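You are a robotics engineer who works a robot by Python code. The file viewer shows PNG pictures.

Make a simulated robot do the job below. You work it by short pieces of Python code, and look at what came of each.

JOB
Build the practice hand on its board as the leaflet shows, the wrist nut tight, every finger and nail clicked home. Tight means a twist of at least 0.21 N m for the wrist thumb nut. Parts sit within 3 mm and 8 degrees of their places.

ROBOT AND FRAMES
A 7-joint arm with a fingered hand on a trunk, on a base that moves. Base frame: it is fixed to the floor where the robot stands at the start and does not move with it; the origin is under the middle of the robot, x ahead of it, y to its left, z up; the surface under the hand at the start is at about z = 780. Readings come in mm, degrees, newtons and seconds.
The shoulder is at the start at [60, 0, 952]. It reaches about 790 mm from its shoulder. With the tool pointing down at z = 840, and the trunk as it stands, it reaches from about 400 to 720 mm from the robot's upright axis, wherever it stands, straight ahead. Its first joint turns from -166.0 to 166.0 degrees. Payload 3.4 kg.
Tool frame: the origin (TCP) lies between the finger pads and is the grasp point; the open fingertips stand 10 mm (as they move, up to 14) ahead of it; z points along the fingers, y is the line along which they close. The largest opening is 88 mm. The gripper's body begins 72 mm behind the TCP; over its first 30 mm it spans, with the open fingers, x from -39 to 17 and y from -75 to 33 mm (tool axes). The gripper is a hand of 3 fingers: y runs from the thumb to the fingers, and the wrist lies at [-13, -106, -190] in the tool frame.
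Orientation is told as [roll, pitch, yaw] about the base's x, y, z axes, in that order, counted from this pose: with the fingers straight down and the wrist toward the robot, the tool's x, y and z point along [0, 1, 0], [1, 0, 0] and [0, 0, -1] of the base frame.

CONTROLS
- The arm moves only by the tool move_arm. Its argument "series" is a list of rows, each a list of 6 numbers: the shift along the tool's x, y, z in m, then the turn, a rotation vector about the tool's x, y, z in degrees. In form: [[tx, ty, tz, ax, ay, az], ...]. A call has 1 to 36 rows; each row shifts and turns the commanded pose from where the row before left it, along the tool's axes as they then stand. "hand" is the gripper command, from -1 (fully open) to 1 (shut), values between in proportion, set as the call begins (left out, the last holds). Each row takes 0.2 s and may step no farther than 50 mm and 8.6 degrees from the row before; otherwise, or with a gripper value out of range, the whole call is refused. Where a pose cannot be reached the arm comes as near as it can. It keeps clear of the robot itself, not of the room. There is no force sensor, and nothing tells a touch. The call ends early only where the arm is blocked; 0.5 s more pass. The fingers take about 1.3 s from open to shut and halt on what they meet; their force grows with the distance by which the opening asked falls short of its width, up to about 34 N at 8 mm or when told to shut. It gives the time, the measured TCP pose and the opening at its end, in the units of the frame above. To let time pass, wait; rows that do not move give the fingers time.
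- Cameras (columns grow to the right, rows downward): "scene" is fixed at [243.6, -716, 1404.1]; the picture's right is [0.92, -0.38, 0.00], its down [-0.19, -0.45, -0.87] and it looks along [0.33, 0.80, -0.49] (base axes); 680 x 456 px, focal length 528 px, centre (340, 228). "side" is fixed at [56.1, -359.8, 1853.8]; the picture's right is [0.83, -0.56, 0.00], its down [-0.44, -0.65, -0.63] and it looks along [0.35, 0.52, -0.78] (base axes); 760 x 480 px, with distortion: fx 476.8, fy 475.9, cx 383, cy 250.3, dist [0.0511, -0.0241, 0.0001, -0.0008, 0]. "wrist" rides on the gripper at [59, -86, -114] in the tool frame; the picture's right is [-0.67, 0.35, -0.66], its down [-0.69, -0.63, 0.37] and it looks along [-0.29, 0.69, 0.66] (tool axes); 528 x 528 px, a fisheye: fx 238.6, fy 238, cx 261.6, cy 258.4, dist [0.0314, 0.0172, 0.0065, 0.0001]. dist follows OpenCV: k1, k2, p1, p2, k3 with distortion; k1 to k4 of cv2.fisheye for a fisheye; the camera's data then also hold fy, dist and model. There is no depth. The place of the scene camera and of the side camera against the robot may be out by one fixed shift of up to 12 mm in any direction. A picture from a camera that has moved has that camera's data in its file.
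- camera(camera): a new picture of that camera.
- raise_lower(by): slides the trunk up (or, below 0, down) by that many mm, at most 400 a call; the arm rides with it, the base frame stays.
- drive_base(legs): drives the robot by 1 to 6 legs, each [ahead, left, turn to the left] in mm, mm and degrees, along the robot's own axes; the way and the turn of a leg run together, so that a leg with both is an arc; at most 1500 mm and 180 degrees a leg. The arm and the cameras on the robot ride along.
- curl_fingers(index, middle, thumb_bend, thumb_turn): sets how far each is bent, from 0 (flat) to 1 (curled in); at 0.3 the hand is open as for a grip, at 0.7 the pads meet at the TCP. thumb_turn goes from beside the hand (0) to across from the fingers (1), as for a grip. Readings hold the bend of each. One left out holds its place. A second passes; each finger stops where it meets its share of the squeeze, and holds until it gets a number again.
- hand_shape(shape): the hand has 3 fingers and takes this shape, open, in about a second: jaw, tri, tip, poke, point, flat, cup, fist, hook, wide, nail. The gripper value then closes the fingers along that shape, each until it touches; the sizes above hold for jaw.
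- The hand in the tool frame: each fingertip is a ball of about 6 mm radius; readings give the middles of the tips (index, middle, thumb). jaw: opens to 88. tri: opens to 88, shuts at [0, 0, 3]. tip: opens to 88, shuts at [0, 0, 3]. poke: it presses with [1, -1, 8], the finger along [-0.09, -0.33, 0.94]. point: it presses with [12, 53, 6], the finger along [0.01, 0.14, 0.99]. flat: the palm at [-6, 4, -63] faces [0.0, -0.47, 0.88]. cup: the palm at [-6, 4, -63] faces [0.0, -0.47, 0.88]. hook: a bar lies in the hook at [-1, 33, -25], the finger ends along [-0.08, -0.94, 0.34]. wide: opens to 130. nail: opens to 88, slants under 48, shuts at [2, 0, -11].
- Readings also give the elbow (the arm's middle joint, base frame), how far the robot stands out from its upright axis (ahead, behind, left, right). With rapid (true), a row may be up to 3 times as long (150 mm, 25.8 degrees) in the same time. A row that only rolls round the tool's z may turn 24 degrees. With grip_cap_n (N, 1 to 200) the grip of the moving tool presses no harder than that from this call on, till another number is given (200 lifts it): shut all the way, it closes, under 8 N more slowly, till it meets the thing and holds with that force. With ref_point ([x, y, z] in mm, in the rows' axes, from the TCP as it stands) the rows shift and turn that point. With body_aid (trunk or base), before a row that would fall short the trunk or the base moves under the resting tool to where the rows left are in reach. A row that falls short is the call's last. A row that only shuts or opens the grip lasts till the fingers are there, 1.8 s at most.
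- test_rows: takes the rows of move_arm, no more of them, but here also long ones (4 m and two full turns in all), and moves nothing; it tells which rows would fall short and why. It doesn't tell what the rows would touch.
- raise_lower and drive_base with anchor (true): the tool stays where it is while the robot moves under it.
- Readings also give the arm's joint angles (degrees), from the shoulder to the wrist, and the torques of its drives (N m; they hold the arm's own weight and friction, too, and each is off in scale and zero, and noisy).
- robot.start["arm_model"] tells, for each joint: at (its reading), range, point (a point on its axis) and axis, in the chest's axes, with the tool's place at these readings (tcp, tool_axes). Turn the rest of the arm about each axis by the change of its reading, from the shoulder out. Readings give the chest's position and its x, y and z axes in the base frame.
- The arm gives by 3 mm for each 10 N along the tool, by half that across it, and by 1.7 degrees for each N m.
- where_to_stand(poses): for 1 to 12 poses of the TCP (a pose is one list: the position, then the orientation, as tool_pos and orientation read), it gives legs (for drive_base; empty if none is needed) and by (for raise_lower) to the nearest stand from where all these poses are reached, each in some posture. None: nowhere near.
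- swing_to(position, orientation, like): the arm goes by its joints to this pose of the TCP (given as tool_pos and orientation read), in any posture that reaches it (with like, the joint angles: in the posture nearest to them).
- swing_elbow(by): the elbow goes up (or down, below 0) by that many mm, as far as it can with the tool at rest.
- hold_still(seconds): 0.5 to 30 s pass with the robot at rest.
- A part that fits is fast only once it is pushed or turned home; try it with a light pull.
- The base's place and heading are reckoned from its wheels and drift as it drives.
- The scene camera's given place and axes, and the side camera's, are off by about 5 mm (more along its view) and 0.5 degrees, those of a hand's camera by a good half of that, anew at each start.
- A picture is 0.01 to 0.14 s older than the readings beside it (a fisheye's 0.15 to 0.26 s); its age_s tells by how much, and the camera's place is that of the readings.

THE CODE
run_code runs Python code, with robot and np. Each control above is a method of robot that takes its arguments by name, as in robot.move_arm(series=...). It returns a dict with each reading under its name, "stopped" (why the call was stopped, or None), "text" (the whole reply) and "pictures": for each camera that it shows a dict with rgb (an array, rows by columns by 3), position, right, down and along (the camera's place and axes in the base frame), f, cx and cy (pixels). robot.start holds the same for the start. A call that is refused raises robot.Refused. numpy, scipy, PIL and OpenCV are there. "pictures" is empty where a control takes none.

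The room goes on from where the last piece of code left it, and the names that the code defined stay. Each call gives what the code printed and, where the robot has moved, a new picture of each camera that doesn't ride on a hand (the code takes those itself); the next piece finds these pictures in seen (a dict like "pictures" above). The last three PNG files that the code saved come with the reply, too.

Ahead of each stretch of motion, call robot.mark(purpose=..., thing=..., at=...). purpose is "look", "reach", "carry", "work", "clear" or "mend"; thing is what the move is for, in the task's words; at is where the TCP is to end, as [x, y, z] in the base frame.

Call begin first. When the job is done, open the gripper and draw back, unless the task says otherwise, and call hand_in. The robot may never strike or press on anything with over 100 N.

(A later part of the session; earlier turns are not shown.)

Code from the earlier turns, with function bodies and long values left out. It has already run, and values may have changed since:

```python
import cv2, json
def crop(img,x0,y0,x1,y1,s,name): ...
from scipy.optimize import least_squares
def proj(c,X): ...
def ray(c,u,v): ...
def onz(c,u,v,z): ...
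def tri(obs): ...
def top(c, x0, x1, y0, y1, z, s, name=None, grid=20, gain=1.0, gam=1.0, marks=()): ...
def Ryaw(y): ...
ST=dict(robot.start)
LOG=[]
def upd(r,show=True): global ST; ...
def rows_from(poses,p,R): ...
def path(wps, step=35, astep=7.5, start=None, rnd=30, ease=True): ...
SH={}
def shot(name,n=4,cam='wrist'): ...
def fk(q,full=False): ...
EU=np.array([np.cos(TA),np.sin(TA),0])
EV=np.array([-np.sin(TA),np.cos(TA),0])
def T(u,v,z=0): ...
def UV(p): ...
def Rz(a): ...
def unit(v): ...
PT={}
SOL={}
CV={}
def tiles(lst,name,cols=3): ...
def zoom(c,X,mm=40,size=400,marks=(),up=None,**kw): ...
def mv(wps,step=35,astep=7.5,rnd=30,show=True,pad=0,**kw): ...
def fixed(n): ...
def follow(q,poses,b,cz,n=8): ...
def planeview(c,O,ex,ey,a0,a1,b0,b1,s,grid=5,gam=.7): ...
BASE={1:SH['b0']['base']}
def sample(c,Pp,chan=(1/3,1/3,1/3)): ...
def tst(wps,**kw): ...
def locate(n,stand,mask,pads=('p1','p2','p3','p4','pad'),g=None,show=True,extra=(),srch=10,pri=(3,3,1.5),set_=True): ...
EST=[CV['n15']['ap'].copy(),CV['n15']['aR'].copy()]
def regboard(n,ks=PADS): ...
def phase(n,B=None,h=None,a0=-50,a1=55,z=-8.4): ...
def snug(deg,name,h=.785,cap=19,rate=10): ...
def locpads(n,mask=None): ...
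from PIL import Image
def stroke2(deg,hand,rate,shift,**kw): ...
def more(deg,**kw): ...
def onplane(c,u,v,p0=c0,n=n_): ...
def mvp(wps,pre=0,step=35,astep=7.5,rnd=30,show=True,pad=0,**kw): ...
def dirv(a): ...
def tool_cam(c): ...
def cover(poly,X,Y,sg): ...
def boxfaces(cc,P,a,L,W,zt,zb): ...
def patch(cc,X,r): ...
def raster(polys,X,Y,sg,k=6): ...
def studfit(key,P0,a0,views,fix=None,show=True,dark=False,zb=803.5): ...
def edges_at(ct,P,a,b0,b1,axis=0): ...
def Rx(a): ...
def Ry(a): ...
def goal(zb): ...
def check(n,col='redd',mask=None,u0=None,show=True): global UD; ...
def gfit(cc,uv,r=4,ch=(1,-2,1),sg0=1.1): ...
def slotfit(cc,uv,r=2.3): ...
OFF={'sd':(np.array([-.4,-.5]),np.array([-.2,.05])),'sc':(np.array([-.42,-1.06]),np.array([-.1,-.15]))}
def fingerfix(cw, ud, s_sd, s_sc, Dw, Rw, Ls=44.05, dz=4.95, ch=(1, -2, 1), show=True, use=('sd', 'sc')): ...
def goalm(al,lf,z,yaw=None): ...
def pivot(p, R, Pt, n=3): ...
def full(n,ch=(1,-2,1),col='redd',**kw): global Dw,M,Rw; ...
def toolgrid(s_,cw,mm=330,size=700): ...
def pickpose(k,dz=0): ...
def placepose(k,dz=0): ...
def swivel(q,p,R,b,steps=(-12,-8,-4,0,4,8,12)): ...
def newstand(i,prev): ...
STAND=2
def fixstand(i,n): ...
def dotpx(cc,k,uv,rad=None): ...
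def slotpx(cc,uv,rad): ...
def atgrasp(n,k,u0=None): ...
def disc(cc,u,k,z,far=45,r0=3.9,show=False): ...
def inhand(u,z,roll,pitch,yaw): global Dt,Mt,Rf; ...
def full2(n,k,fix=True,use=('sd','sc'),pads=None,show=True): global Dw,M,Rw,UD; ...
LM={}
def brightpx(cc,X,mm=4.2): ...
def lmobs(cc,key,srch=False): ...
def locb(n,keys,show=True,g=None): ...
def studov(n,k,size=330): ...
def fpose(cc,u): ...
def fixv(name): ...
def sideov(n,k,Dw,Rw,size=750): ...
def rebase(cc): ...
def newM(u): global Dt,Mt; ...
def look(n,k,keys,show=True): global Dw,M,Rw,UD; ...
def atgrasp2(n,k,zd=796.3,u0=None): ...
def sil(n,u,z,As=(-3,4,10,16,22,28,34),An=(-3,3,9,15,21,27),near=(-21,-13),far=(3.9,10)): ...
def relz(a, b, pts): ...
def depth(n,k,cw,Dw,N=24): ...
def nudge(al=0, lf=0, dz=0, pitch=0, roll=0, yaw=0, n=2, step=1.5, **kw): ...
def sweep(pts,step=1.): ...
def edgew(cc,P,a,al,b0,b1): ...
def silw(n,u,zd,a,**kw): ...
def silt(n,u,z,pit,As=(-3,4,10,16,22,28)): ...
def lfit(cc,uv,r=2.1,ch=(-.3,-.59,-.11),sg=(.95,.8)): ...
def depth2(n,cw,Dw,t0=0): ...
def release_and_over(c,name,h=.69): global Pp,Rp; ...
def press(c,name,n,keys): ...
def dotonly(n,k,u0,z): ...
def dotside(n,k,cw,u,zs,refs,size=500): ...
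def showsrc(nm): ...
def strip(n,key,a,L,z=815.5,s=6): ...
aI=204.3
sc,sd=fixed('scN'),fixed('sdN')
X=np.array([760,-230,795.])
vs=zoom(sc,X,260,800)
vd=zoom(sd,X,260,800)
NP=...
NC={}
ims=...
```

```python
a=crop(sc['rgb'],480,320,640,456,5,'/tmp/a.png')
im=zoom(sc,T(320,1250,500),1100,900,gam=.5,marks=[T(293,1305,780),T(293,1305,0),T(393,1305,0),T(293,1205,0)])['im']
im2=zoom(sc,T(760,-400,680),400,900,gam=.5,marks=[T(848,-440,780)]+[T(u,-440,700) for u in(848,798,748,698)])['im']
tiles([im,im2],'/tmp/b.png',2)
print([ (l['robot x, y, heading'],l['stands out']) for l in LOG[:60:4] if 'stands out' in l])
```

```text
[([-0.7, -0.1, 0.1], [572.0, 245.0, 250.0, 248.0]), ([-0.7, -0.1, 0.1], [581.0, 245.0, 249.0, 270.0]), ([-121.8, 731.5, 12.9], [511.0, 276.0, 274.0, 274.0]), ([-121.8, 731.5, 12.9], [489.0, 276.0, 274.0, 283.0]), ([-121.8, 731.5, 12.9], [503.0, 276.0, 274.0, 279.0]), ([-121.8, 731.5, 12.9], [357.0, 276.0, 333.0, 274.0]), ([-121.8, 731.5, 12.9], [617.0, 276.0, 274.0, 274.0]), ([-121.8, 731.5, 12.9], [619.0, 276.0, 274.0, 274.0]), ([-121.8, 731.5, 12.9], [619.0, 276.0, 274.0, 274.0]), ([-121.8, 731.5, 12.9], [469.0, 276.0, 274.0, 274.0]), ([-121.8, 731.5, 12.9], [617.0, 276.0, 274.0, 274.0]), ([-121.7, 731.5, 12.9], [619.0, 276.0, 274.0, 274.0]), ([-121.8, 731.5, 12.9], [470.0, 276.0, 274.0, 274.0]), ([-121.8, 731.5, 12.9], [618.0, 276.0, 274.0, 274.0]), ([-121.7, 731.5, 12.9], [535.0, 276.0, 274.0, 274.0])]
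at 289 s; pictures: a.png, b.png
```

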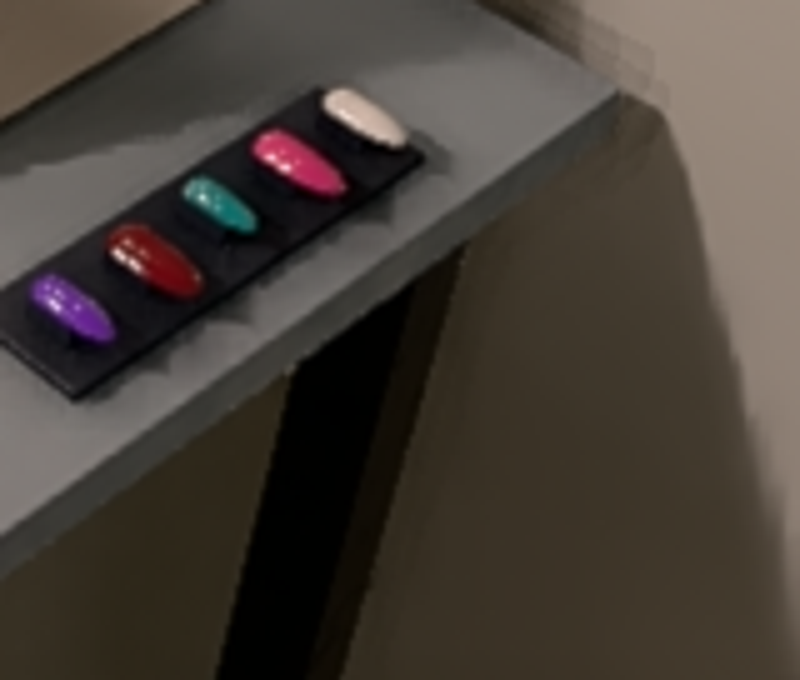

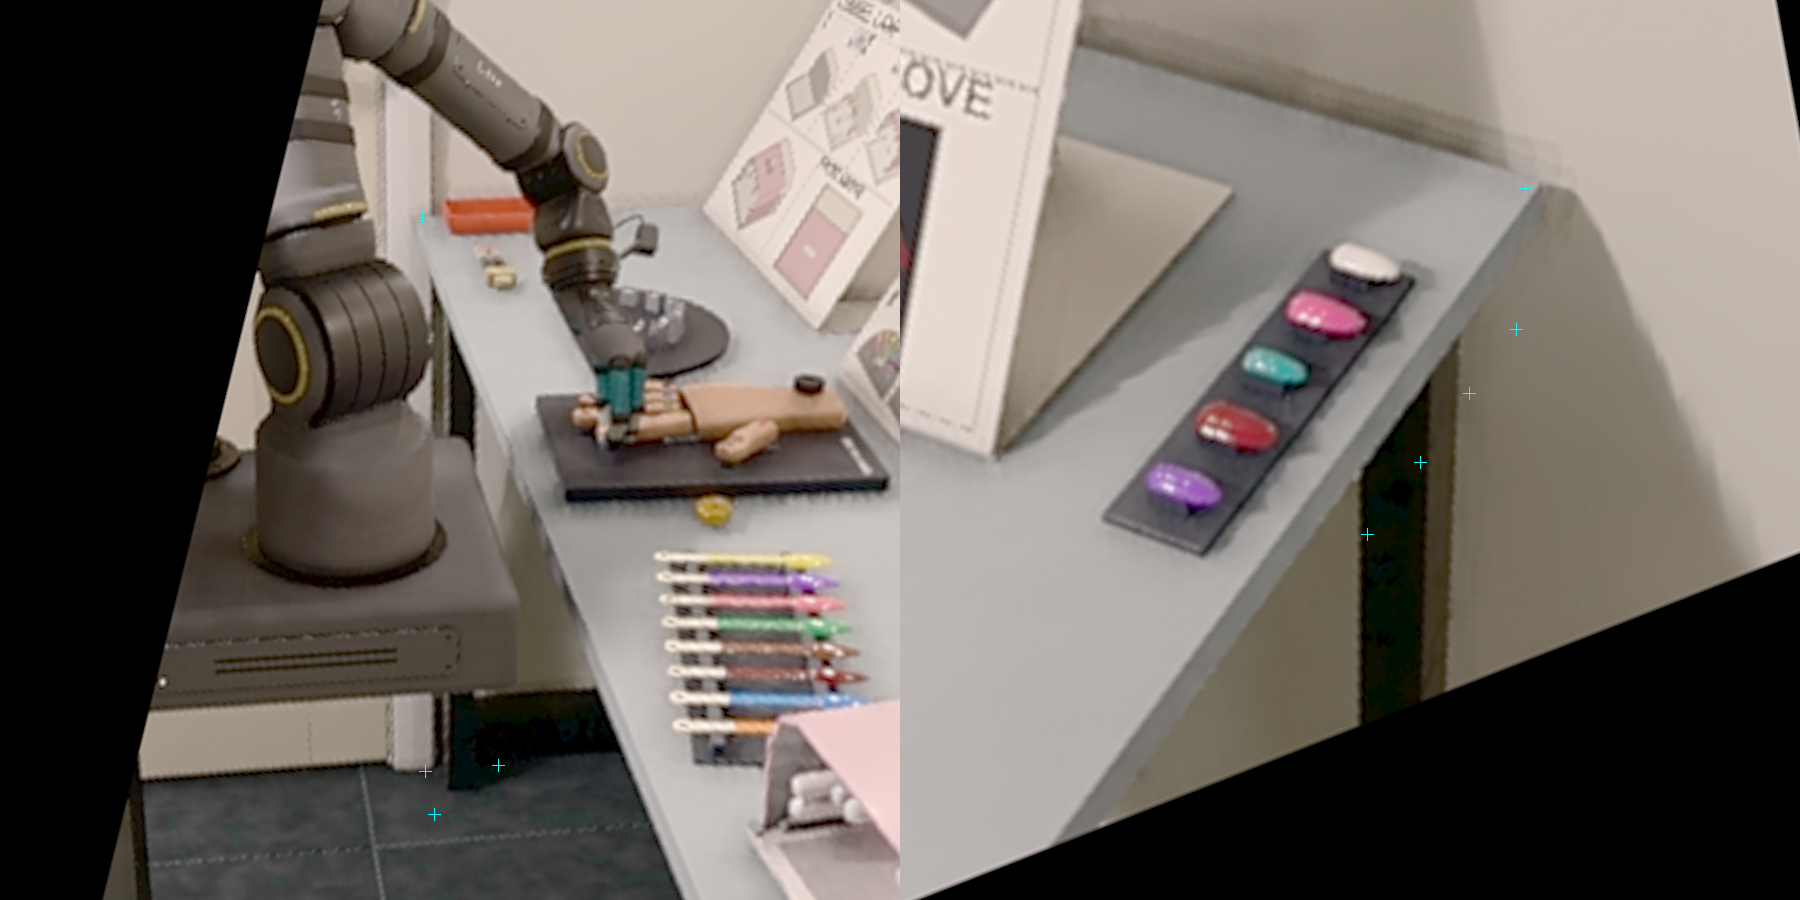

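```python
def truebase():
    e=SOL[('s',STAND)];b=np.array(ST['robot x, y, heading']);return np.r_[b[:2]+e[:2],b[2]+e[2]]
def virt(wps,u,v):
    b=truebase();o=T(u,v,0);Q=Rz(b[2]-13.)
    return [(np.r_[b[:2],0]+Q@(np.array(p)-o),Q@(R if isinstance(R,np.ndarray) else Ryaw(R))) for p,R in wps]
def rel(du,dv,z):
    b=truebase();return np.r_[b[:2],z]+du*dirv(b[2])+dv*dirv(b[2]+90)
def longtest(wps):
    P=[(np.array(p,float),R if isinstance(R,np.ndarray) else Ryaw(R)) for p,R in wps]
    r=robot.test_rows(series=rows_from(P,*EST));print(r['text'].split('fingertips')[0]);return r
def drive(u,v,hd=13.):
    global STAND
    b=truebase();d=Rz(b[2]).T@(T(u,v,0)-np.r_[b[:2],0]);p0=Rz(b[2]).T@(EST[0]-np.r_[b[:2],0]);Q0=Rz(b[2]).T@EST[1]
    t=hd-b[2];t=0. if abs(t)<.35 else t
    upd(robot.drive_base(legs=[[float(d[0]),float(d[1]),float(t)]]))
    i=max(BASE)+1;newstand(i,STAND);STAND=i;b=truebase()
    EST[0]=np.r_[b[:2],0]+Rz(b[2])@p0;EST[1]=Rz(b[2])@Q0;print('stand',i,UV(np.r_[b[:2],0])[:2],b[2])
print(UV(np.r_[truebase()[:2],0]),truebase())
c=CV['y11'];rebase(c)
up=[(EST[0]+[0,0,60],EST[1]),(rel(400,20,965),-25)]
rk=virt([(T(560,-400,910),13),(T(602,-412,830),13),(T(602,-412,797),13),(T(602,-412,850),13),(T(500,-250,965),0)],75,-120)
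bk=[(rel(400,20,965),-25),(LM['sblu'][1]+[0,0,60],-88),(LM['sblu'][1]+[0,0,5],-88)]
longtest(up+rk+bk)
q=np.array(ST['joint angles']);b=truebase()
for p,R in up+rk+bk:
    q,e,m=follow(q,[(p,R if isinstance(R,np.ndarray) else Ryaw(R))],b,952.4);print(q.round(),round(e,1),round(m),(fk(q,True)[2][3]).round())
```

```text
[ 82.75 439.25   0.  ] [-18.18 446.61  12.78]
every row is in reach

[ 40. -19.  84. 126. -13.  77. 125.] 0.0 18 [ 21.  77. 248.]
[ 20. -22.  30. 125. -21.  50.  59.] 0.0 18 [  2.  39. 253.]
[ 29.  23. -17.  89.  44.  48. -67.] 0.0 21 [171. -73. 227.]
[ 31.  37. -13.  82.  50.  41. -72.] 0.0 58 [ 216. -101.  187.]
[ 32.  41. -11.  83.  53.  38. -77.] 0.0 64 [ 222. -110.  176.]
[ 30.  36. -15.  81.  48.  44. -70.] 0.0 64 [212. -97. 192.]
[  9. -13. -14. 120.   5.  36. -14.] 0.0 27 [ 34.  -5. 262.]
[ 19. -21.  30. 125. -22.  51.  59.] 0.0 20 [  2.  38. 254.]
[ -4.  24.  58. 107. -28.  99. 172.] 1.5 0 [180.  36. 231.]
[-18.  25.  41. 110. -27.  89. 172.] 0.7 0 [183.  62. 224.]
at 289 s; pictures: scene, side
```

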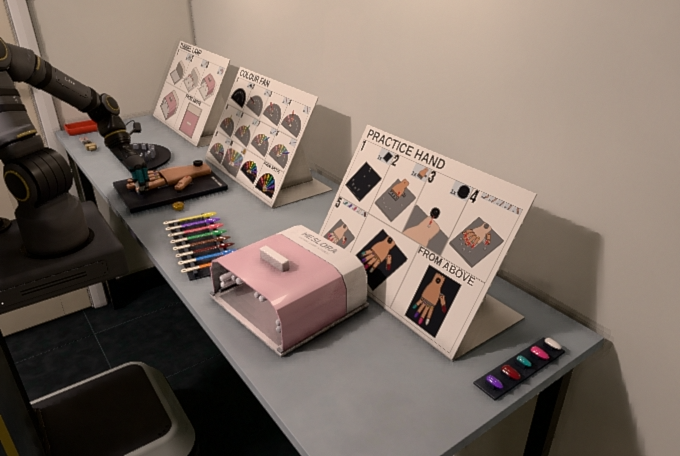

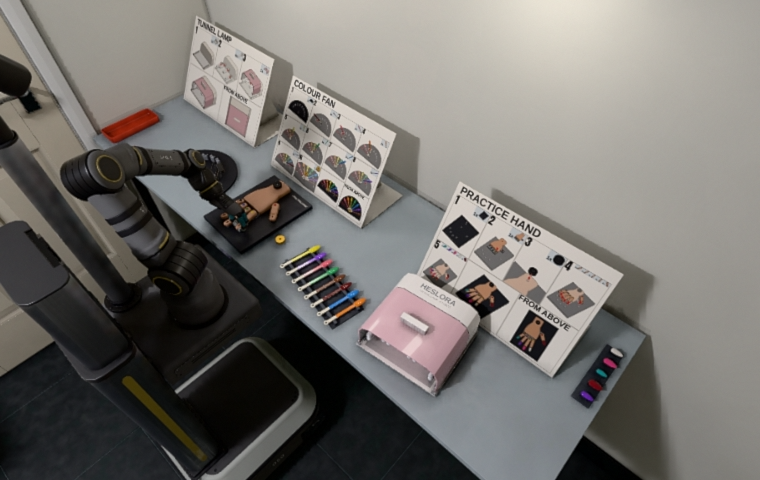

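```python
P0=EST[0]+1.0*dirv(aI+90)
trav=rel(470,0,965)
robot.mark(purpose='clear',thing='index finger',at=[float(v) for v in trav])
wp=[(P0+[0,0,1],EST[1]),(P0+[0,0,45],EST[1]),(P0+[25,-10,90],-60),(trav,-15)]
rows=[[0.]*6]*2+path([wp[0],(P0+[0,0,14],EST[1])],8,7.5,start=tuple(EST),rnd=0,ease=False)+path(wp[1:],40,7.5,start=(P0+[0,0,14],EST[1]),rnd=25)
print(len(rows),robot.test_rows(series=rows)['text'][:60])
upd(robot.move_arm(series=rows,hand=.66));EST[0]=trav.copy();EST[1]=Ryaw(-15)
shot('y12',8);c=locb('y12',['bolt','dred'],show=True) if False else None
print(ST['elbow'],ST['stands out'])
```

```text
14 every row is in reach
fingertips at the last pose, as now be
t 293.5 pos [440.3, 548.2, 967.2] ori [-0.3, 0.0, -15.2] w 21.0 stop None 
  q [30.1, -6.5, 34.5, 112.5, -23.3, 43.5, 46.1] base [-19.6, 444.8, 12.9] trunk [-425.0, 165.0]
[39.8, 477.9, 1214.3] [515.0, 279.0, 278.0, 262.0]
at 294 s; pictures: scene, side
```

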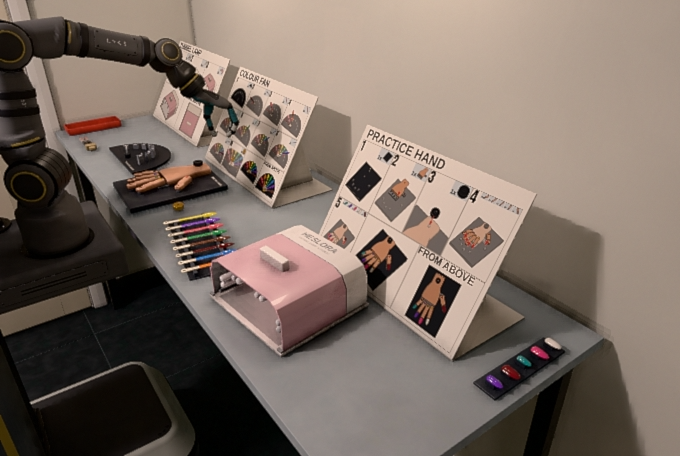

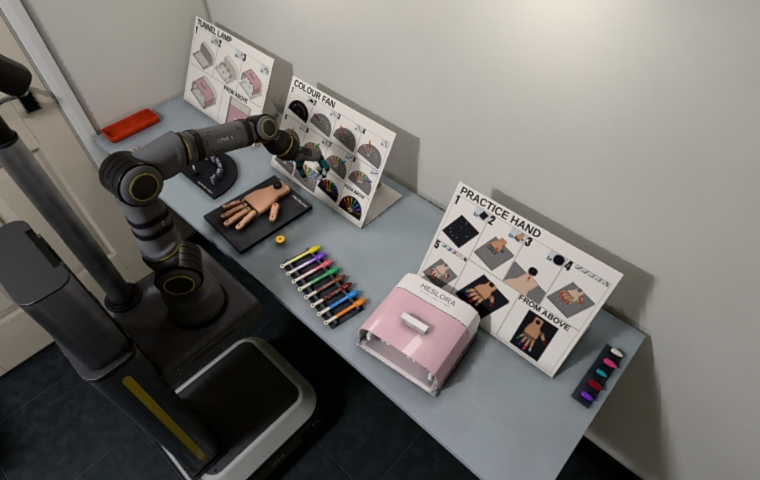

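```python
shot('scB0',16,'scene');shot('sdB0',16,'side')
robot.mark(purpose='reach',thing='purple nail',at=[float(v) for v in T(602,-409,800)])
drive(55,-170)
wp=[(T(560,-300,955),3),(T(585,-409,885),13)]
tst(wp,step=40,rnd=40)
mv(wp,step=40,rnd=40,hand=.6)
shot('p0',10);Image.fromarray(cv2.resize(SH['p0']['rgb'],None,fx=2,fy=2,interpolation=cv2.INTER_CUBIC)).save('/tmp/a.png')
```

```text
t 297.0 pos [553.6, -44.4, 965.5] ori [-0.3, 0.0, -15.2] w 21.0 stop None 
  q [30.0, -6.5, 34.6, 112.5, -23.5, 43.6, 46.4] base [92.1, -151.5, 12.6] trunk [-426.0, 164.0]
stand 3 [  57.45 -166.89] 12.584543466941934
8 every row is in reach
fingertips at the last pose, as now bent (base frame): [[678.0, -255.0, 884.0], [682.0, -269.0, 884.0], [647.0, -269.0, 884.0]]
t 299.2 pos [662.5, -263.2, 887.4] ori [-0.4, 0.0, 13.2] w 25.5 stop None 
  q [48.9, 27.3, 18.9, 87.5, 19.1, 36.6, -47.3] base [92.0, -151.3, 12.6] trunk [-426.0, 164.0]
at 299 s; pictures: scene, side, a.png
```

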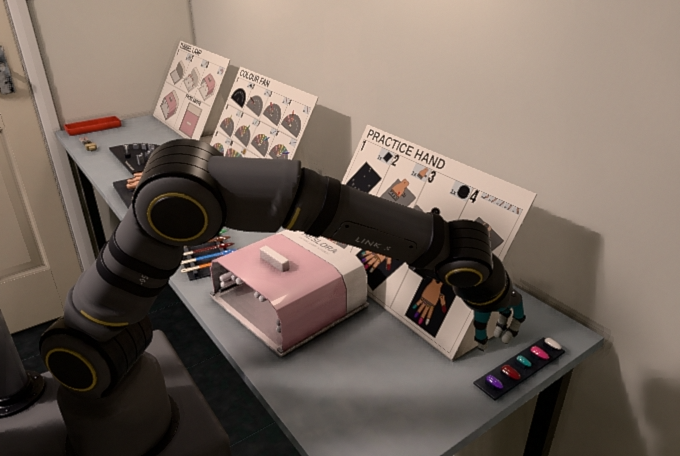

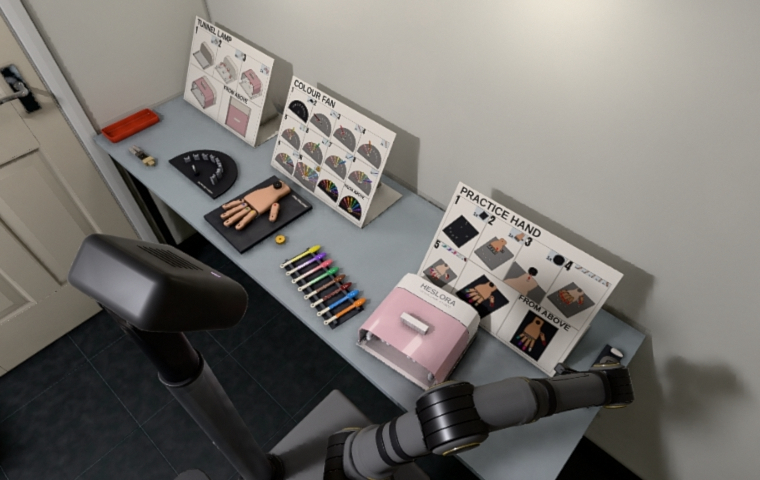

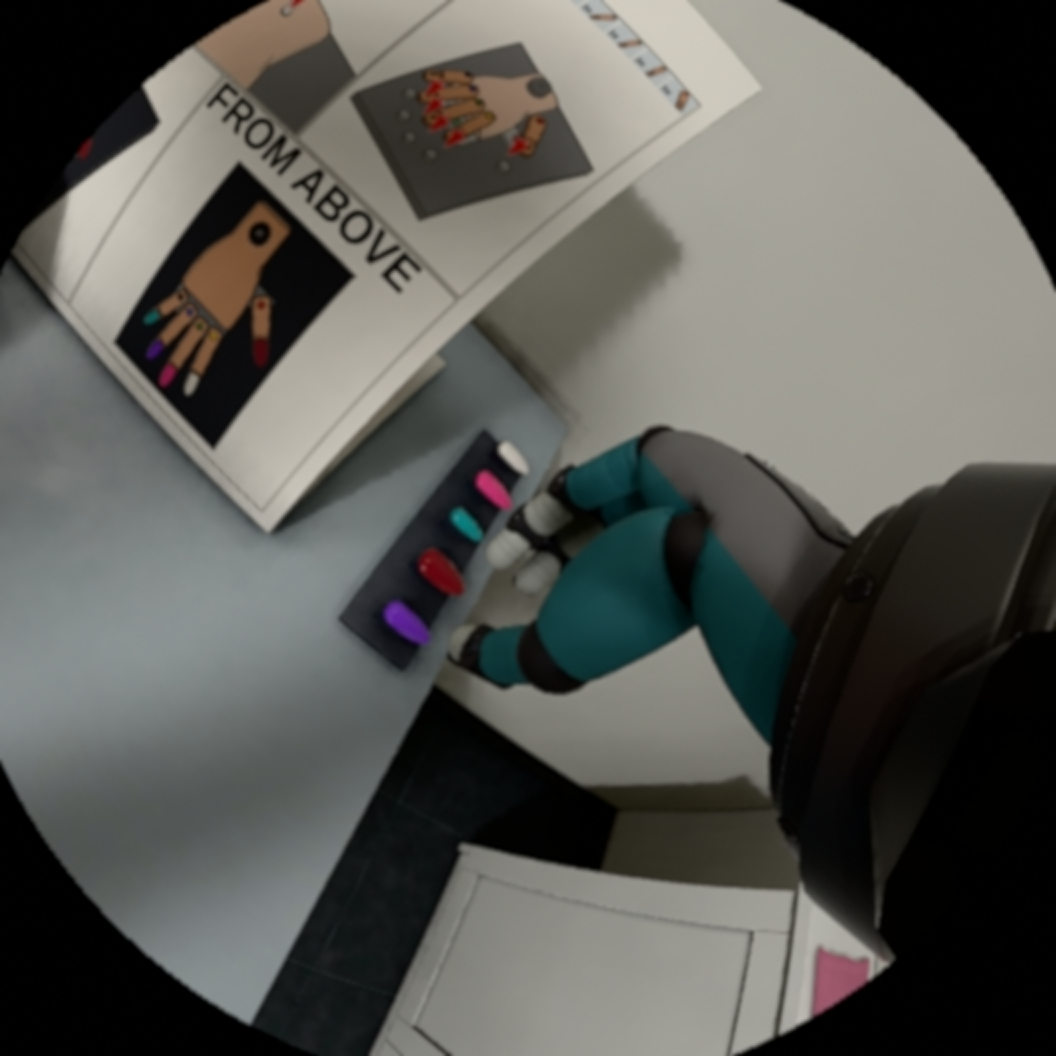

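```python
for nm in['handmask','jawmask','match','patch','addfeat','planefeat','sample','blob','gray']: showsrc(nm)
mask=np.ones((528,528),bool);yy,xx=np.mgrid[:528,:528];mask&=np.hypot(xx-262,yy-258)<275
cv2.fillPoly(mask.view(np.uint8),[np.array([[215,315],[235,262],[275,225],[330,205],[528,220],[528,528],[380,528],[370,390],[270,355]])],0)
MK=mask.copy()
c=locate('p0',STAND,MK,pads=(),pri=(10,10,2),srch=14)
print([k_ for k_,_,_ in c['obs']])
Image.fromarray(zoom(c,NC['tea'],230,900,gam=.7,marks=list(NC.values()))['im']).save('/tmp/a.png')
```

```text
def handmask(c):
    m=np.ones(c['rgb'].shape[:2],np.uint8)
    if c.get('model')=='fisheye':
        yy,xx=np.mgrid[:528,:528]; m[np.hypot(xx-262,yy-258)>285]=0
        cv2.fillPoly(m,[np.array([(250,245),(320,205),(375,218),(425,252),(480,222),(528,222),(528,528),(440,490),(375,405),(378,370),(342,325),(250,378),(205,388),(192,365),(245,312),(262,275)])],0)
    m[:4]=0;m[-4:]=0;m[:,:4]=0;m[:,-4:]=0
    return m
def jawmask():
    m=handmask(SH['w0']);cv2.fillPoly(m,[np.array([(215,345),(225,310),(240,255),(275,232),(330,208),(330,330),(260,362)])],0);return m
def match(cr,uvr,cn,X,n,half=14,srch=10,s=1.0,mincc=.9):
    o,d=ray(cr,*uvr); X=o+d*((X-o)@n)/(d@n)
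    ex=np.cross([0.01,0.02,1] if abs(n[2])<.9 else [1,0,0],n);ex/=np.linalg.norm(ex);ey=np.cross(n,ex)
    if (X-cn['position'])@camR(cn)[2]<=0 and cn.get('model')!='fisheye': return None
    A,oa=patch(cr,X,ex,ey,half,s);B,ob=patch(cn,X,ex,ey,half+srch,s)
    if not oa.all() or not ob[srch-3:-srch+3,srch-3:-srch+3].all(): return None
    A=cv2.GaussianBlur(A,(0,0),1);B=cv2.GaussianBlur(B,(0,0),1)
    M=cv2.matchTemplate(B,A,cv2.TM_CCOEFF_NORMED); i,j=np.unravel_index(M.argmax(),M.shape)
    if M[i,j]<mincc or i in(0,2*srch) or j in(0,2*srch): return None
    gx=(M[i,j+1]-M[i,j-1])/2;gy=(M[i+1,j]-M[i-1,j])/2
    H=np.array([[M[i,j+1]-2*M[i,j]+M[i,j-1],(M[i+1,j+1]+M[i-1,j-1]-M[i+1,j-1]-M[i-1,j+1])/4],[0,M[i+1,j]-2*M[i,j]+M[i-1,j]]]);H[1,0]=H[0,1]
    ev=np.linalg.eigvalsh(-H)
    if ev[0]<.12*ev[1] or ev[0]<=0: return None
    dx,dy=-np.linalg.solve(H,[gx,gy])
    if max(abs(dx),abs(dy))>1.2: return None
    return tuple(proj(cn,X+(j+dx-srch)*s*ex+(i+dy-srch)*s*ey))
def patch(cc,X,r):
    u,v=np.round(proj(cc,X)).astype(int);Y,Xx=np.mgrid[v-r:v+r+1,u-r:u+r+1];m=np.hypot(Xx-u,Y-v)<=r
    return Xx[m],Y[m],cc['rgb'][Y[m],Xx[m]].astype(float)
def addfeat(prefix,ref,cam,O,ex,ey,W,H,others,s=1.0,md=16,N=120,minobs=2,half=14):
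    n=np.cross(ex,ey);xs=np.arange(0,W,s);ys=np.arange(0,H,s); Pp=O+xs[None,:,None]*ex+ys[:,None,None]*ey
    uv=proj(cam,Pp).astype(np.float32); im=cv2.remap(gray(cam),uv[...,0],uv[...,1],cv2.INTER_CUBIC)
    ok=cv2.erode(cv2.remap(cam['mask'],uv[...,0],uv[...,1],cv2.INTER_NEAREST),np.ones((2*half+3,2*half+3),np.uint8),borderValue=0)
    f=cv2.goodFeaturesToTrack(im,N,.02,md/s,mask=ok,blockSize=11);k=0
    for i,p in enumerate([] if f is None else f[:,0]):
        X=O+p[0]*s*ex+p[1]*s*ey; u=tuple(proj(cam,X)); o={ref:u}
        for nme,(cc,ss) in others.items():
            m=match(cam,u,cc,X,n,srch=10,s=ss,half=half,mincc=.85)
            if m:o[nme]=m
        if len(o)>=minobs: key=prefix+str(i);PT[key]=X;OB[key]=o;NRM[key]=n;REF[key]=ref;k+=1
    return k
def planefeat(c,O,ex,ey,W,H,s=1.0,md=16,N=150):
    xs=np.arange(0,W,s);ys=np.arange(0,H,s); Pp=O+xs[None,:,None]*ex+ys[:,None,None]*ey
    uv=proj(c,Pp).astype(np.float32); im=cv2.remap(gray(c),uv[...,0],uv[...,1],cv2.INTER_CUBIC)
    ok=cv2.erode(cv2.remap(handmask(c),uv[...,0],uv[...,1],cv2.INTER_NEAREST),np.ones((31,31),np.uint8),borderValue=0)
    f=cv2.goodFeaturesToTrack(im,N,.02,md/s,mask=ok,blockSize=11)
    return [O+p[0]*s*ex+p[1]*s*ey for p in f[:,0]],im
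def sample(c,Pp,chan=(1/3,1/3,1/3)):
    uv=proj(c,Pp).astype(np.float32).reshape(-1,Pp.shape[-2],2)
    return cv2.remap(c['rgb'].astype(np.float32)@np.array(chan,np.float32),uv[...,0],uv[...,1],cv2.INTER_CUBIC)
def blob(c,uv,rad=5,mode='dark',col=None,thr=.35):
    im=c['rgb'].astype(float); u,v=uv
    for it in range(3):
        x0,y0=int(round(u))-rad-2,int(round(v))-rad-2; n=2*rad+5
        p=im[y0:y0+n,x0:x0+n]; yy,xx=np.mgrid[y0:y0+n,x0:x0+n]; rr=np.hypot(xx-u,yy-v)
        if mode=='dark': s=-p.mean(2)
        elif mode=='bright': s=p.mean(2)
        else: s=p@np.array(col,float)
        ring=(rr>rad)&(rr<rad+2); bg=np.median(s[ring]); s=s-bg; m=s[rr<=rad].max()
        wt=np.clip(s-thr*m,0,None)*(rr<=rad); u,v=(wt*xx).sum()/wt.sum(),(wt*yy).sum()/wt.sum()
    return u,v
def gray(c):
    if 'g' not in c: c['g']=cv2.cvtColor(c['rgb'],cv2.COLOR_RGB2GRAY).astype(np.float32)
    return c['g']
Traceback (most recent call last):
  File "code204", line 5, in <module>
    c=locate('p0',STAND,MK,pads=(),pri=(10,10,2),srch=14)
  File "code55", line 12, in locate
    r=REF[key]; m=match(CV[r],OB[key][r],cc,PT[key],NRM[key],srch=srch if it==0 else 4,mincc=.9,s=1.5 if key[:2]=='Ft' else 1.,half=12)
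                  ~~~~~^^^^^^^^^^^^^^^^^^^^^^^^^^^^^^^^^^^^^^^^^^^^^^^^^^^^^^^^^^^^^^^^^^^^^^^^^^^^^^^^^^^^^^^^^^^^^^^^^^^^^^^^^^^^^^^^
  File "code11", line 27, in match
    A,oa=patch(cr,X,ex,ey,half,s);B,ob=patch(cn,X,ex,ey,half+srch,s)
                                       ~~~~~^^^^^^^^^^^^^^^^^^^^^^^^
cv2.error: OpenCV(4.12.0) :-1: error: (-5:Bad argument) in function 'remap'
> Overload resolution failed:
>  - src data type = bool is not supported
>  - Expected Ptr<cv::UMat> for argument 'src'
at 299 s; pictures: none, as the robot has not moved
```

```python
MK=MK.astype(np.uint8)
c=locate('p0',STAND,MK,pads=(),pri=(10,10,2),srch=14)
print([k_ for k_,_,_ in c['obs']])
Image.fromarray(zoom(c,NC['tea'],230,900,gam=.7,marks=list(NC.values()))['im']).save('/tmp/a.png')
```

```text
p0 n 23 [] med 0.20 d [-4.07 -2.98 -0.02  0.2   0.09 -0.02] sd [0.52 0.14 0.43] 
  at [ 660.33 -264.37  887.57] [-0.19  0.06 13.14] vs est [-1.68  2.55  2.57]
['L1', 'L3', 'L5', 'L6', 'L8', 'L11', 'L12', 'L13', 'L21', 'L24', 'L30', 'L31', 'L33', 'L39', 'L54', 'L55', 'L60', 'L61', 'L63', 'L67', 'L70', 'L72', 'L77']
at 299 s; pictures: a.png
```

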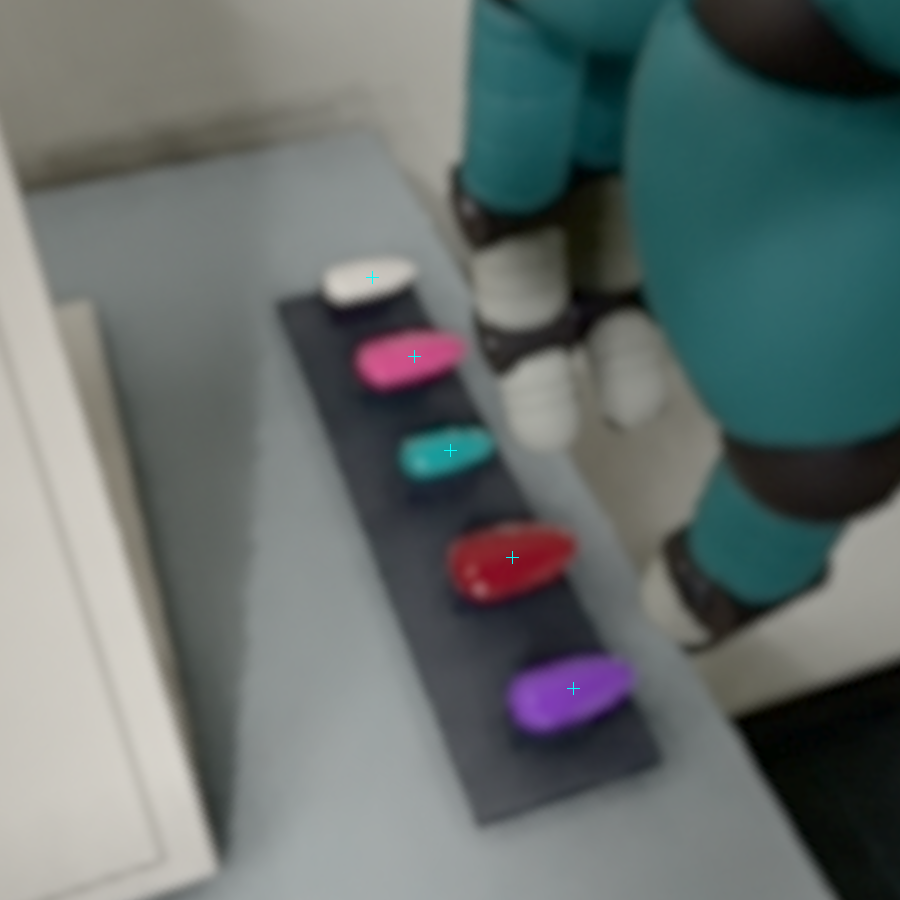

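```python
fixstand(STAND,'p0')
Ls=np.array([PT[k_] for k_ in PT if k_[0]=='L' and k_[1:].isdigit()]);Lc=Ls.mean(0);nL=np.linalg.svd(Ls-Lc)[2][2];nL*=np.sign(nL[2]);exL=-EV-(-EV@nL)*nL;exL/=np.linalg.norm(exL);eyL=np.cross(nL,exL);print(UV(nL),UV(eyL))
o,d=ray(c,110,155);OL=o+d*((Lc-o)@nL)/(d@nL)
im=planeview(c,OL,exL,eyL,-45,45,-55,55,9,grid=0,gam=.6)
im2=planeview(c,NC['red'],-EV,EU,-30,30,-55,55,9,grid=5,gam=.6)
Image.fromarray(np.hstack([im,im2])).save('/tmp/a.png')
```

```text
stand 3 [-2.6  -0.94 -0.04] dz -0.018446530356868607
[-0.86 -0.02  0.51] [0.51 0.   0.86]
at 299 s; pictures: a.png
```

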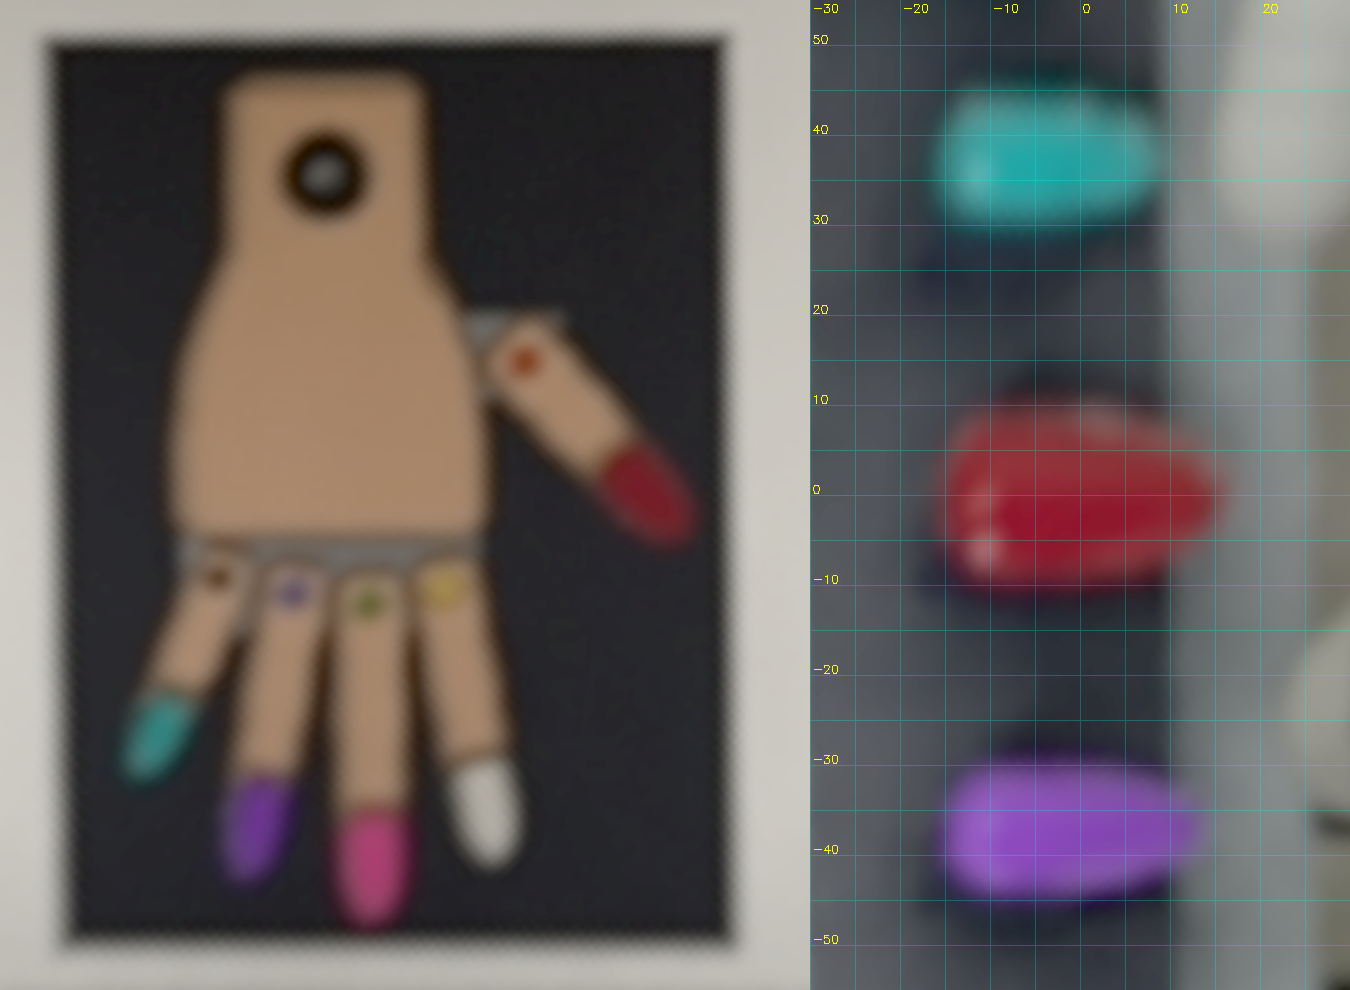

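```python
rebase(CV['p0'])
wp=[(T(602,-408,845),13),(T(602,-408,828),13)]
mv(wp,step=25,rnd=10,hand=.65)
shot('p1',10);c=locate('p1',STAND,MK,pads=(),pri=(3,3,1),srch=8);print(UV(c['ap']),ST['fingertips'])
im=zoom(c,NC['pur'],70,800,gam=.6,marks=list(NC.values()))['im']
im2=planeview(c,T(602,-408,797),-EV,EU,-22,22,-22,22,18.2,grid=5,gam=.6)
Image.fromarray(np.hstack([im,im2[:800]])).save('/tmp/a.png')
```

```text
t 300.6 pos [681.5, -261.1, 826.7] ori [-0.4, 0.0, 13.1] w 23.7 stop None 
  q [47.4, 36.1, 19.0, 86.3, 18.7, 29.2, -49.3] base [92.0, -151.3, 12.6] trunk [-426.0, 164.0]
p1 n 11 [] med 0.32 d [ 0.98 -1.52  1.24  0.04 -0.04  0.3 ] sd [0.86 0.24 0.45] 
  at [ 679.67 -263.86  827.66] [-0.36 -0.04 13.32] vs est [ 1.32 -1.74 -0.34]
[ 602.89 -409.99  827.66] [[5.7, 17.5, 3.8], [-9.1, 18.0, 3.2], [-0.9, -17.8, 1.4]]
at 301 s; pictures: scene, side, a.png
```

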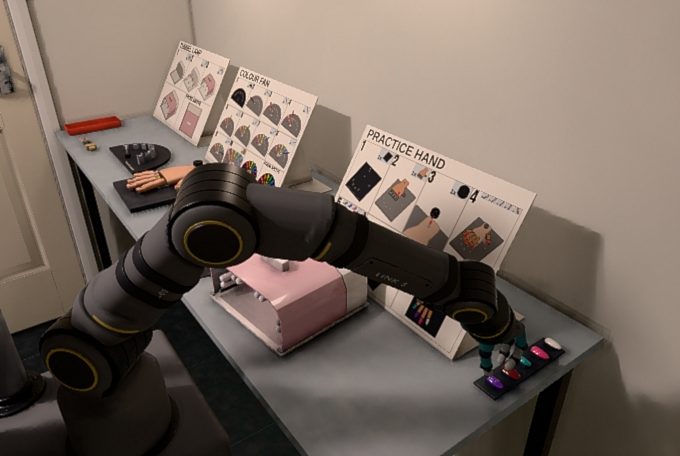

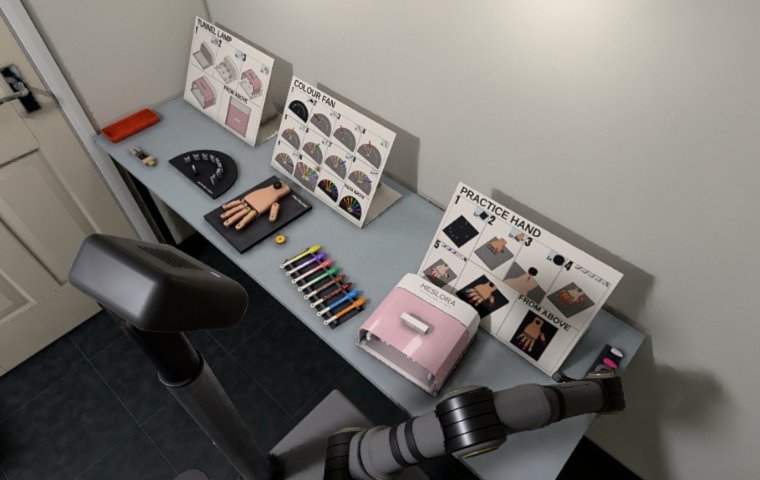

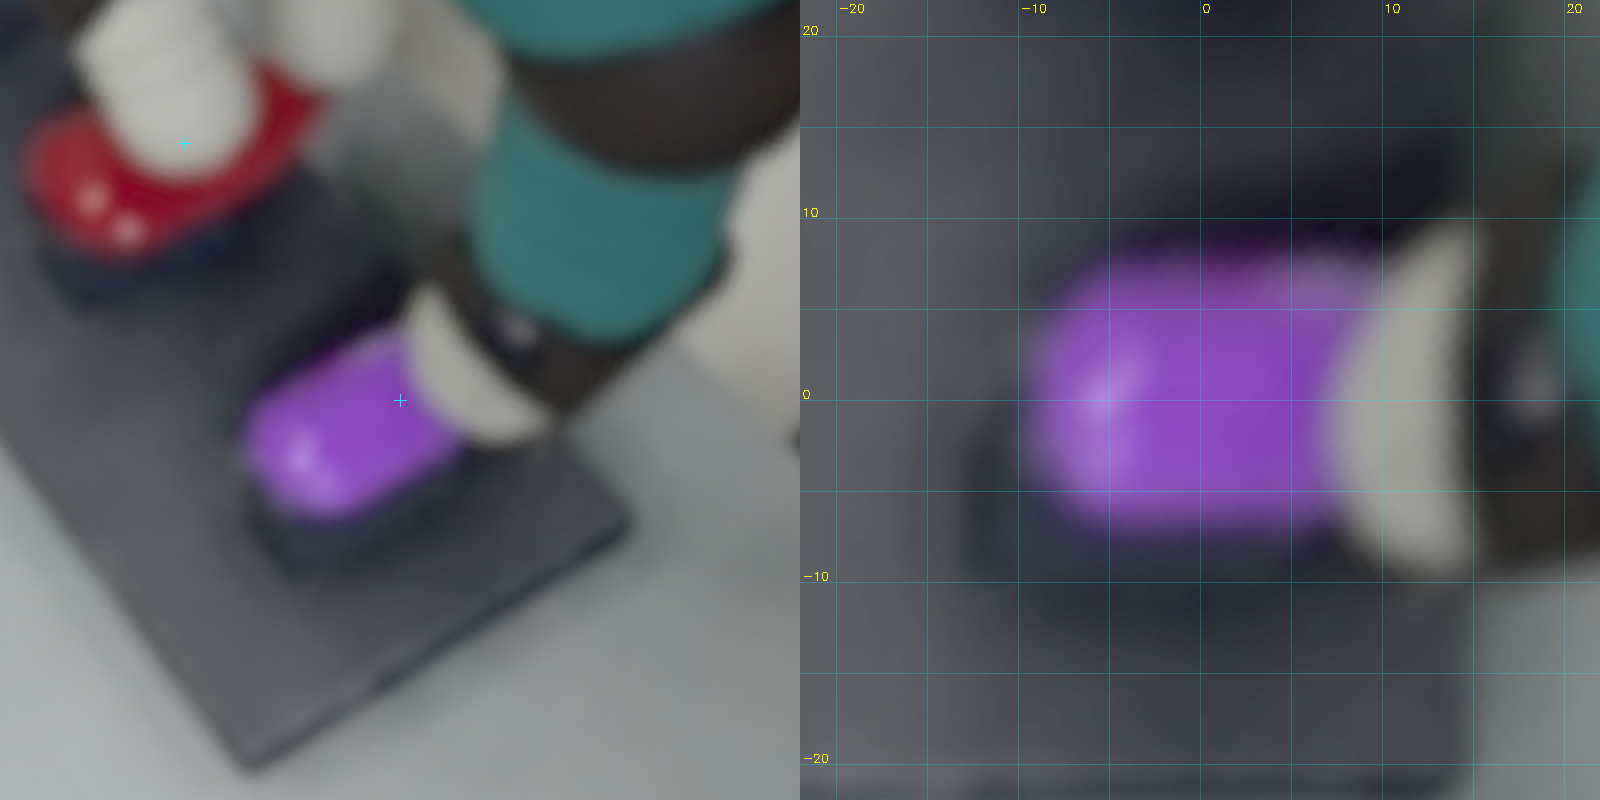

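```python
NCH={'pur':(1,-2,1),'red':(2,-1,-1),'tea':(-2,1,1),'pin':(2,-1.5,-.5),'whi':(1,.5,0)}
def nailpts(sh):
    L,a,h,t,s0,pb,s1,pt,kh=sh
    s=L*(1-np.cos(np.linspace(0,np.pi,41)))/2
    g=np.where(s<s0,np.clip(1-(np.clip(s0-s,0,None)/s0)**pb,0,1)**(1/pb),1)*np.where(s>s1,np.clip(1-(np.clip(s-s1,0,None)/(L-s1))**2,0,1)**pt,1)
    ph=np.linspace(0,np.pi,19)
    Y=a*g[:,None]*np.cos(ph);Z=t+h*(g[:,None]**kh)*np.sin(ph);S=s[:,None]+0*Y
    return np.r_[np.c_[S.ravel(),Y.ravel(),Z.ravel()],np.c_[s,a*g,0*s],np.c_[s,-a*g,0*s]]
def contour(cc,P3,ch,N=48,w=3.):
    uv=proj(cc,P3);hull=uv[ConvexHull(uv).vertices];d=np.r_[0,np.cumsum(np.linalg.norm(np.diff(np.r_[hull,hull[:1]],axis=0),axis=1))];tt=np.arange(N)/N*d[-1]
    H=np.r_[hull,hull[:1]];f=lambda t:np.c_[np.interp(t%d[-1],d,H[:,0]),np.interp(t%d[-1],d,H[:,1])]
    p=f(tt);tg=f(tt+1)-f(tt-1);n=np.c_[tg[:,1],-tg[:,0]];n/=np.linalg.norm(n,axis=1)[:,None]
    rs=np.arange(-w,w+.01,.1);G=(p[:,None]+rs[None,:,None]*n[:,None]).astype(np.float32)
    I=cv2.remap(cc['rgb'].astype(np.float32)@np.array(ch,np.float32),G[...,0],G[...,1],cv2.INTER_CUBIC)
    g=-np.gradient(I,axis=1);g=cv2.GaussianBlur(g,(0,0),sigmaX=3,sigmaY=.1);gg=np.clip(g-.5*g.max(1,keepdims=True),0,None)+1e-9;e=(gg*rs).sum(1)/gg.sum(1)
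    return p+e[:,None]*n,n,I[:,0]-I[:,-1]
from scipy.spatial import ConvexHull
def silres(cc,P3,E,n):
    uv=proj(cc,P3);hull=uv[ConvexHull(uv).vertices];eq=ConvexHull(hull).equations
    return (E@eq[:,:2].T+eq[:,2]).max(1)
def placed(x,sh): # base-end u,v,z, yaw
    return T(*x[:3])+nailpts(sh)@Rz(283+x[3]).T
def notgrip(cc,E):
    im=cv2.GaussianBlur(cc['rgb'].astype(np.float32),(0,0),.6);m=((im.min(2)>70)&(np.ptp(im,axis=2)<25)&(im[...,1]>=im[...,2])).astype(np.uint8)
    m=cv2.dilate(m,np.ones((7,7),np.uint8));return m[E[:,1].round().astype(int),E[:,0].round().astype(int)]==0
def fitshape(q,views,x0,sh0,sig=(3,3,3,1,3,1,2,.2,.3),show=True):
    x=np.r_[x0,sh0]
    for it in range(3):
        Es=[]
        for cc,wt,fil in views:
            E,n,ct=contour(cc,placed(x[:4],x[4:]),NCH[q],w=3 if cc.get('model')=='fisheye' else 2.2);ok=ct>.4*np.median(ct)
            if fil: ok&=fil(cc,E)
            Es.append((cc,wt,E[ok],n[ok]))
        def f(x): P=placed(x[:4],x[4:]);return np.concatenate([silres(cc,P,E,n)/wt for cc,wt,E,n in Es]+[(x[4:]-sh0)/sig,[x[3]/2]])
        s=least_squares(f,x,loss='soft_l1',diff_step=None,x_scale=1,bounds=([-np.inf]*4+[15,3,1,0,1,1.2,2,.3,.1],np.inf));x=s.x
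    sd_=np.sqrt(np.diag(np.linalg.inv(s.jac.T@s.jac)))
    if show:print(q,'pose',x[:4],sd_[:4],'\n shape',x[4:],sd_[4:],'rms',[round(float(np.std(silres(cc,placed(x[:4],x[4:]),E,n))),2) for cc,wt,E,n in Es])
    return x,Es
def drawsil(cc,P3,X,mm=50,size=450,E=None,marks=(),gam=.7):
    v=zoom(cc,X,mm,size,gam=gam,marks=marks);uv=proj(v,P3);h=uv[ConvexHull(uv).vertices];cv2.polylines(v['im'],[np.round(h*16).astype(np.int32)],True,(255,255,0),1,cv2.LINE_AA,4)
    if E is not None:
        for e in E:
            o,d=ray(cc,*e);q=proj(v,o+100*d);cv2.circle(v['im'],(int(round(q[0])),int(round(q[1]))),2,(0,255,0),-1)
    return v['im']
vw=[(sc,.3,None),(sd,.3,None),(CV['p0'],.25,None),(CV['p1'],.25,notgrip)]
xp,Es=fitshape('pur',vw,[602,-398.5,796,0],np.array([29,7.3,4,1,5,2.5,10,.6,.7]))
tiles([drawsil(cc,placed(xp[:4],xp[4:]),NC['pur'],E=E) for cc,wt,E,n in Es],'/tmp/a.png',4)
```

```text
pur pose [ 602.14 -399.43  796.32   -0.92] [0.16 0.13 0.24 0.41] 
 shape [27.18  6.29  4.34  0.65  5.54  2.23  9.79  0.45  0.77] [0.25 0.14 1.01 0.66 0.95 0.32 1.26 0.05 0.22] rms [0.15, 0.13, 0.14, 0.2]
at 301 s; pictures: a.png
```

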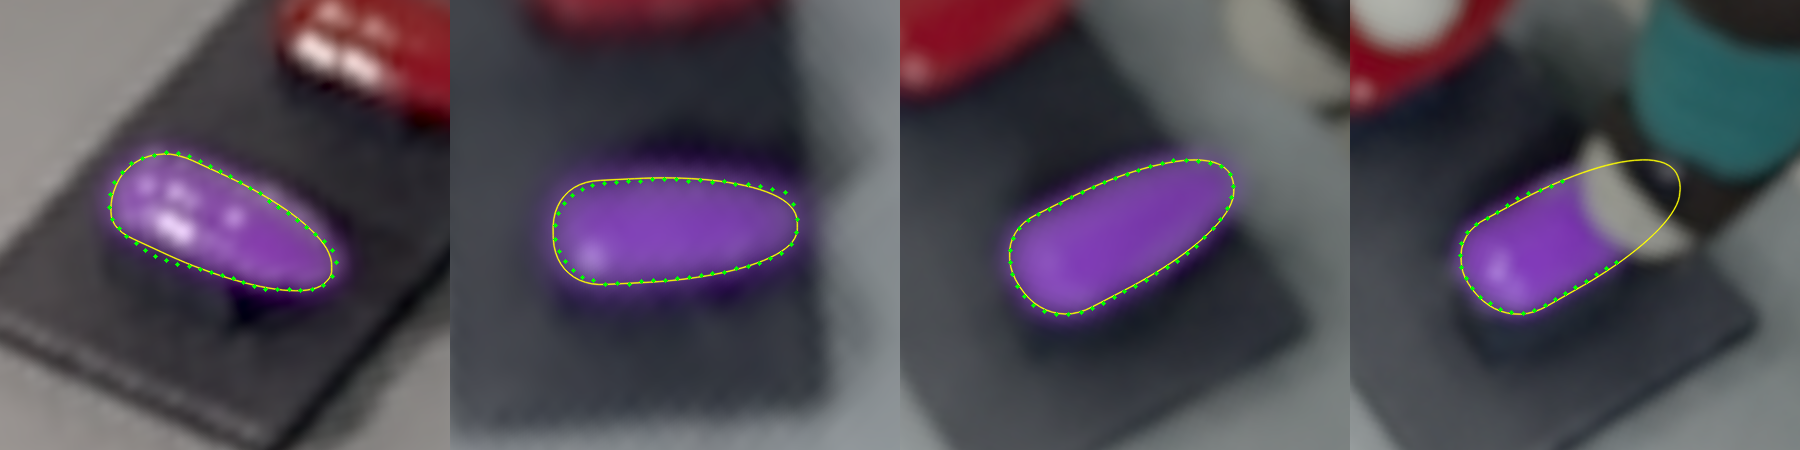

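```python
def edgepts(cc,A,B,nrm,N,w=3.,sign=1,mask=None):
    t=np.linspace(0,1,N);P=A+(B-A)*t[:,None];tg=unit(B-A);rs=np.arange(-w,w+.01,.1)
    I=np.mean([sample(cc,P[:,None]+rs[None,:,None]*nrm+o*tg) for o in(-1,-.5,0,.5,1)],0)
    g=sign*np.gradient(cv2.GaussianBlur(I,(0,0),sigmaX=2,sigmaY=.1),axis=1);gm=g.max(1);gg=np.clip(g-.5*gm[:,None],0,None)+1e-9;e=(gg*rs).sum(1)/gg.sum(1)
    X=P+e[:,None]*nrm;uv=proj(cc,X);ok=(gm>.5)&(np.abs(e)<w-.8)
    if mask is not None: ok&=mask[uv[:,1].round().astype(int).clip(0,527),uv[:,0].round().astype(int).clip(0,527)]>0
    return X[ok],uv[ok]
for n,cc in(('p0',CV['p0']),('p1',CV['p1']),('sc',sc),('sd',sd)):
    zz=780.5
    X,_=edgepts(cc,T(592,-386,zz),T(758,-386,zz),EV,30,4);U=np.array([UV(x) for x in X]);print(n,'left',np.polyfit(U[:,0]-600,U[:,1],1),np.std(U[:,1]-np.polyval(np.polyfit(U[:,0],U[:,1],1),U[:,0])))
    X,_=edgepts(cc,T(586,-390,zz),T(586,-424,zz),-EU,10,4);U=np.array([UV(x) for x in X]);print('   near',np.polyfit(U[:,1]+408,U[:,0],1))
ims=[planeview(cc,T(675,-408,783.3),EU,EV,-100,100,-30,30,7,grid=10,gam=.6) for cc in(CV['p0'],CV['p1'],sc)]
Image.fromarray(np.vstack(ims)).save('/tmp/a.png')
```

```text
p0 left [   0.01 -385.61] 0.1425672914457456
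   near [  0. 586.]
p1 left [   0.01 -385.68] 0.04357804277392477
   near [ -0.01 586.47]
sc left [   0.01 -383.88] 0.10484453573520305
   near [ -0.01 586.75]
sd left [   0.01 -385.81] 0.19210318340752988
   near [ -0.01 586.38]
at 301 s; pictures: a.png
```

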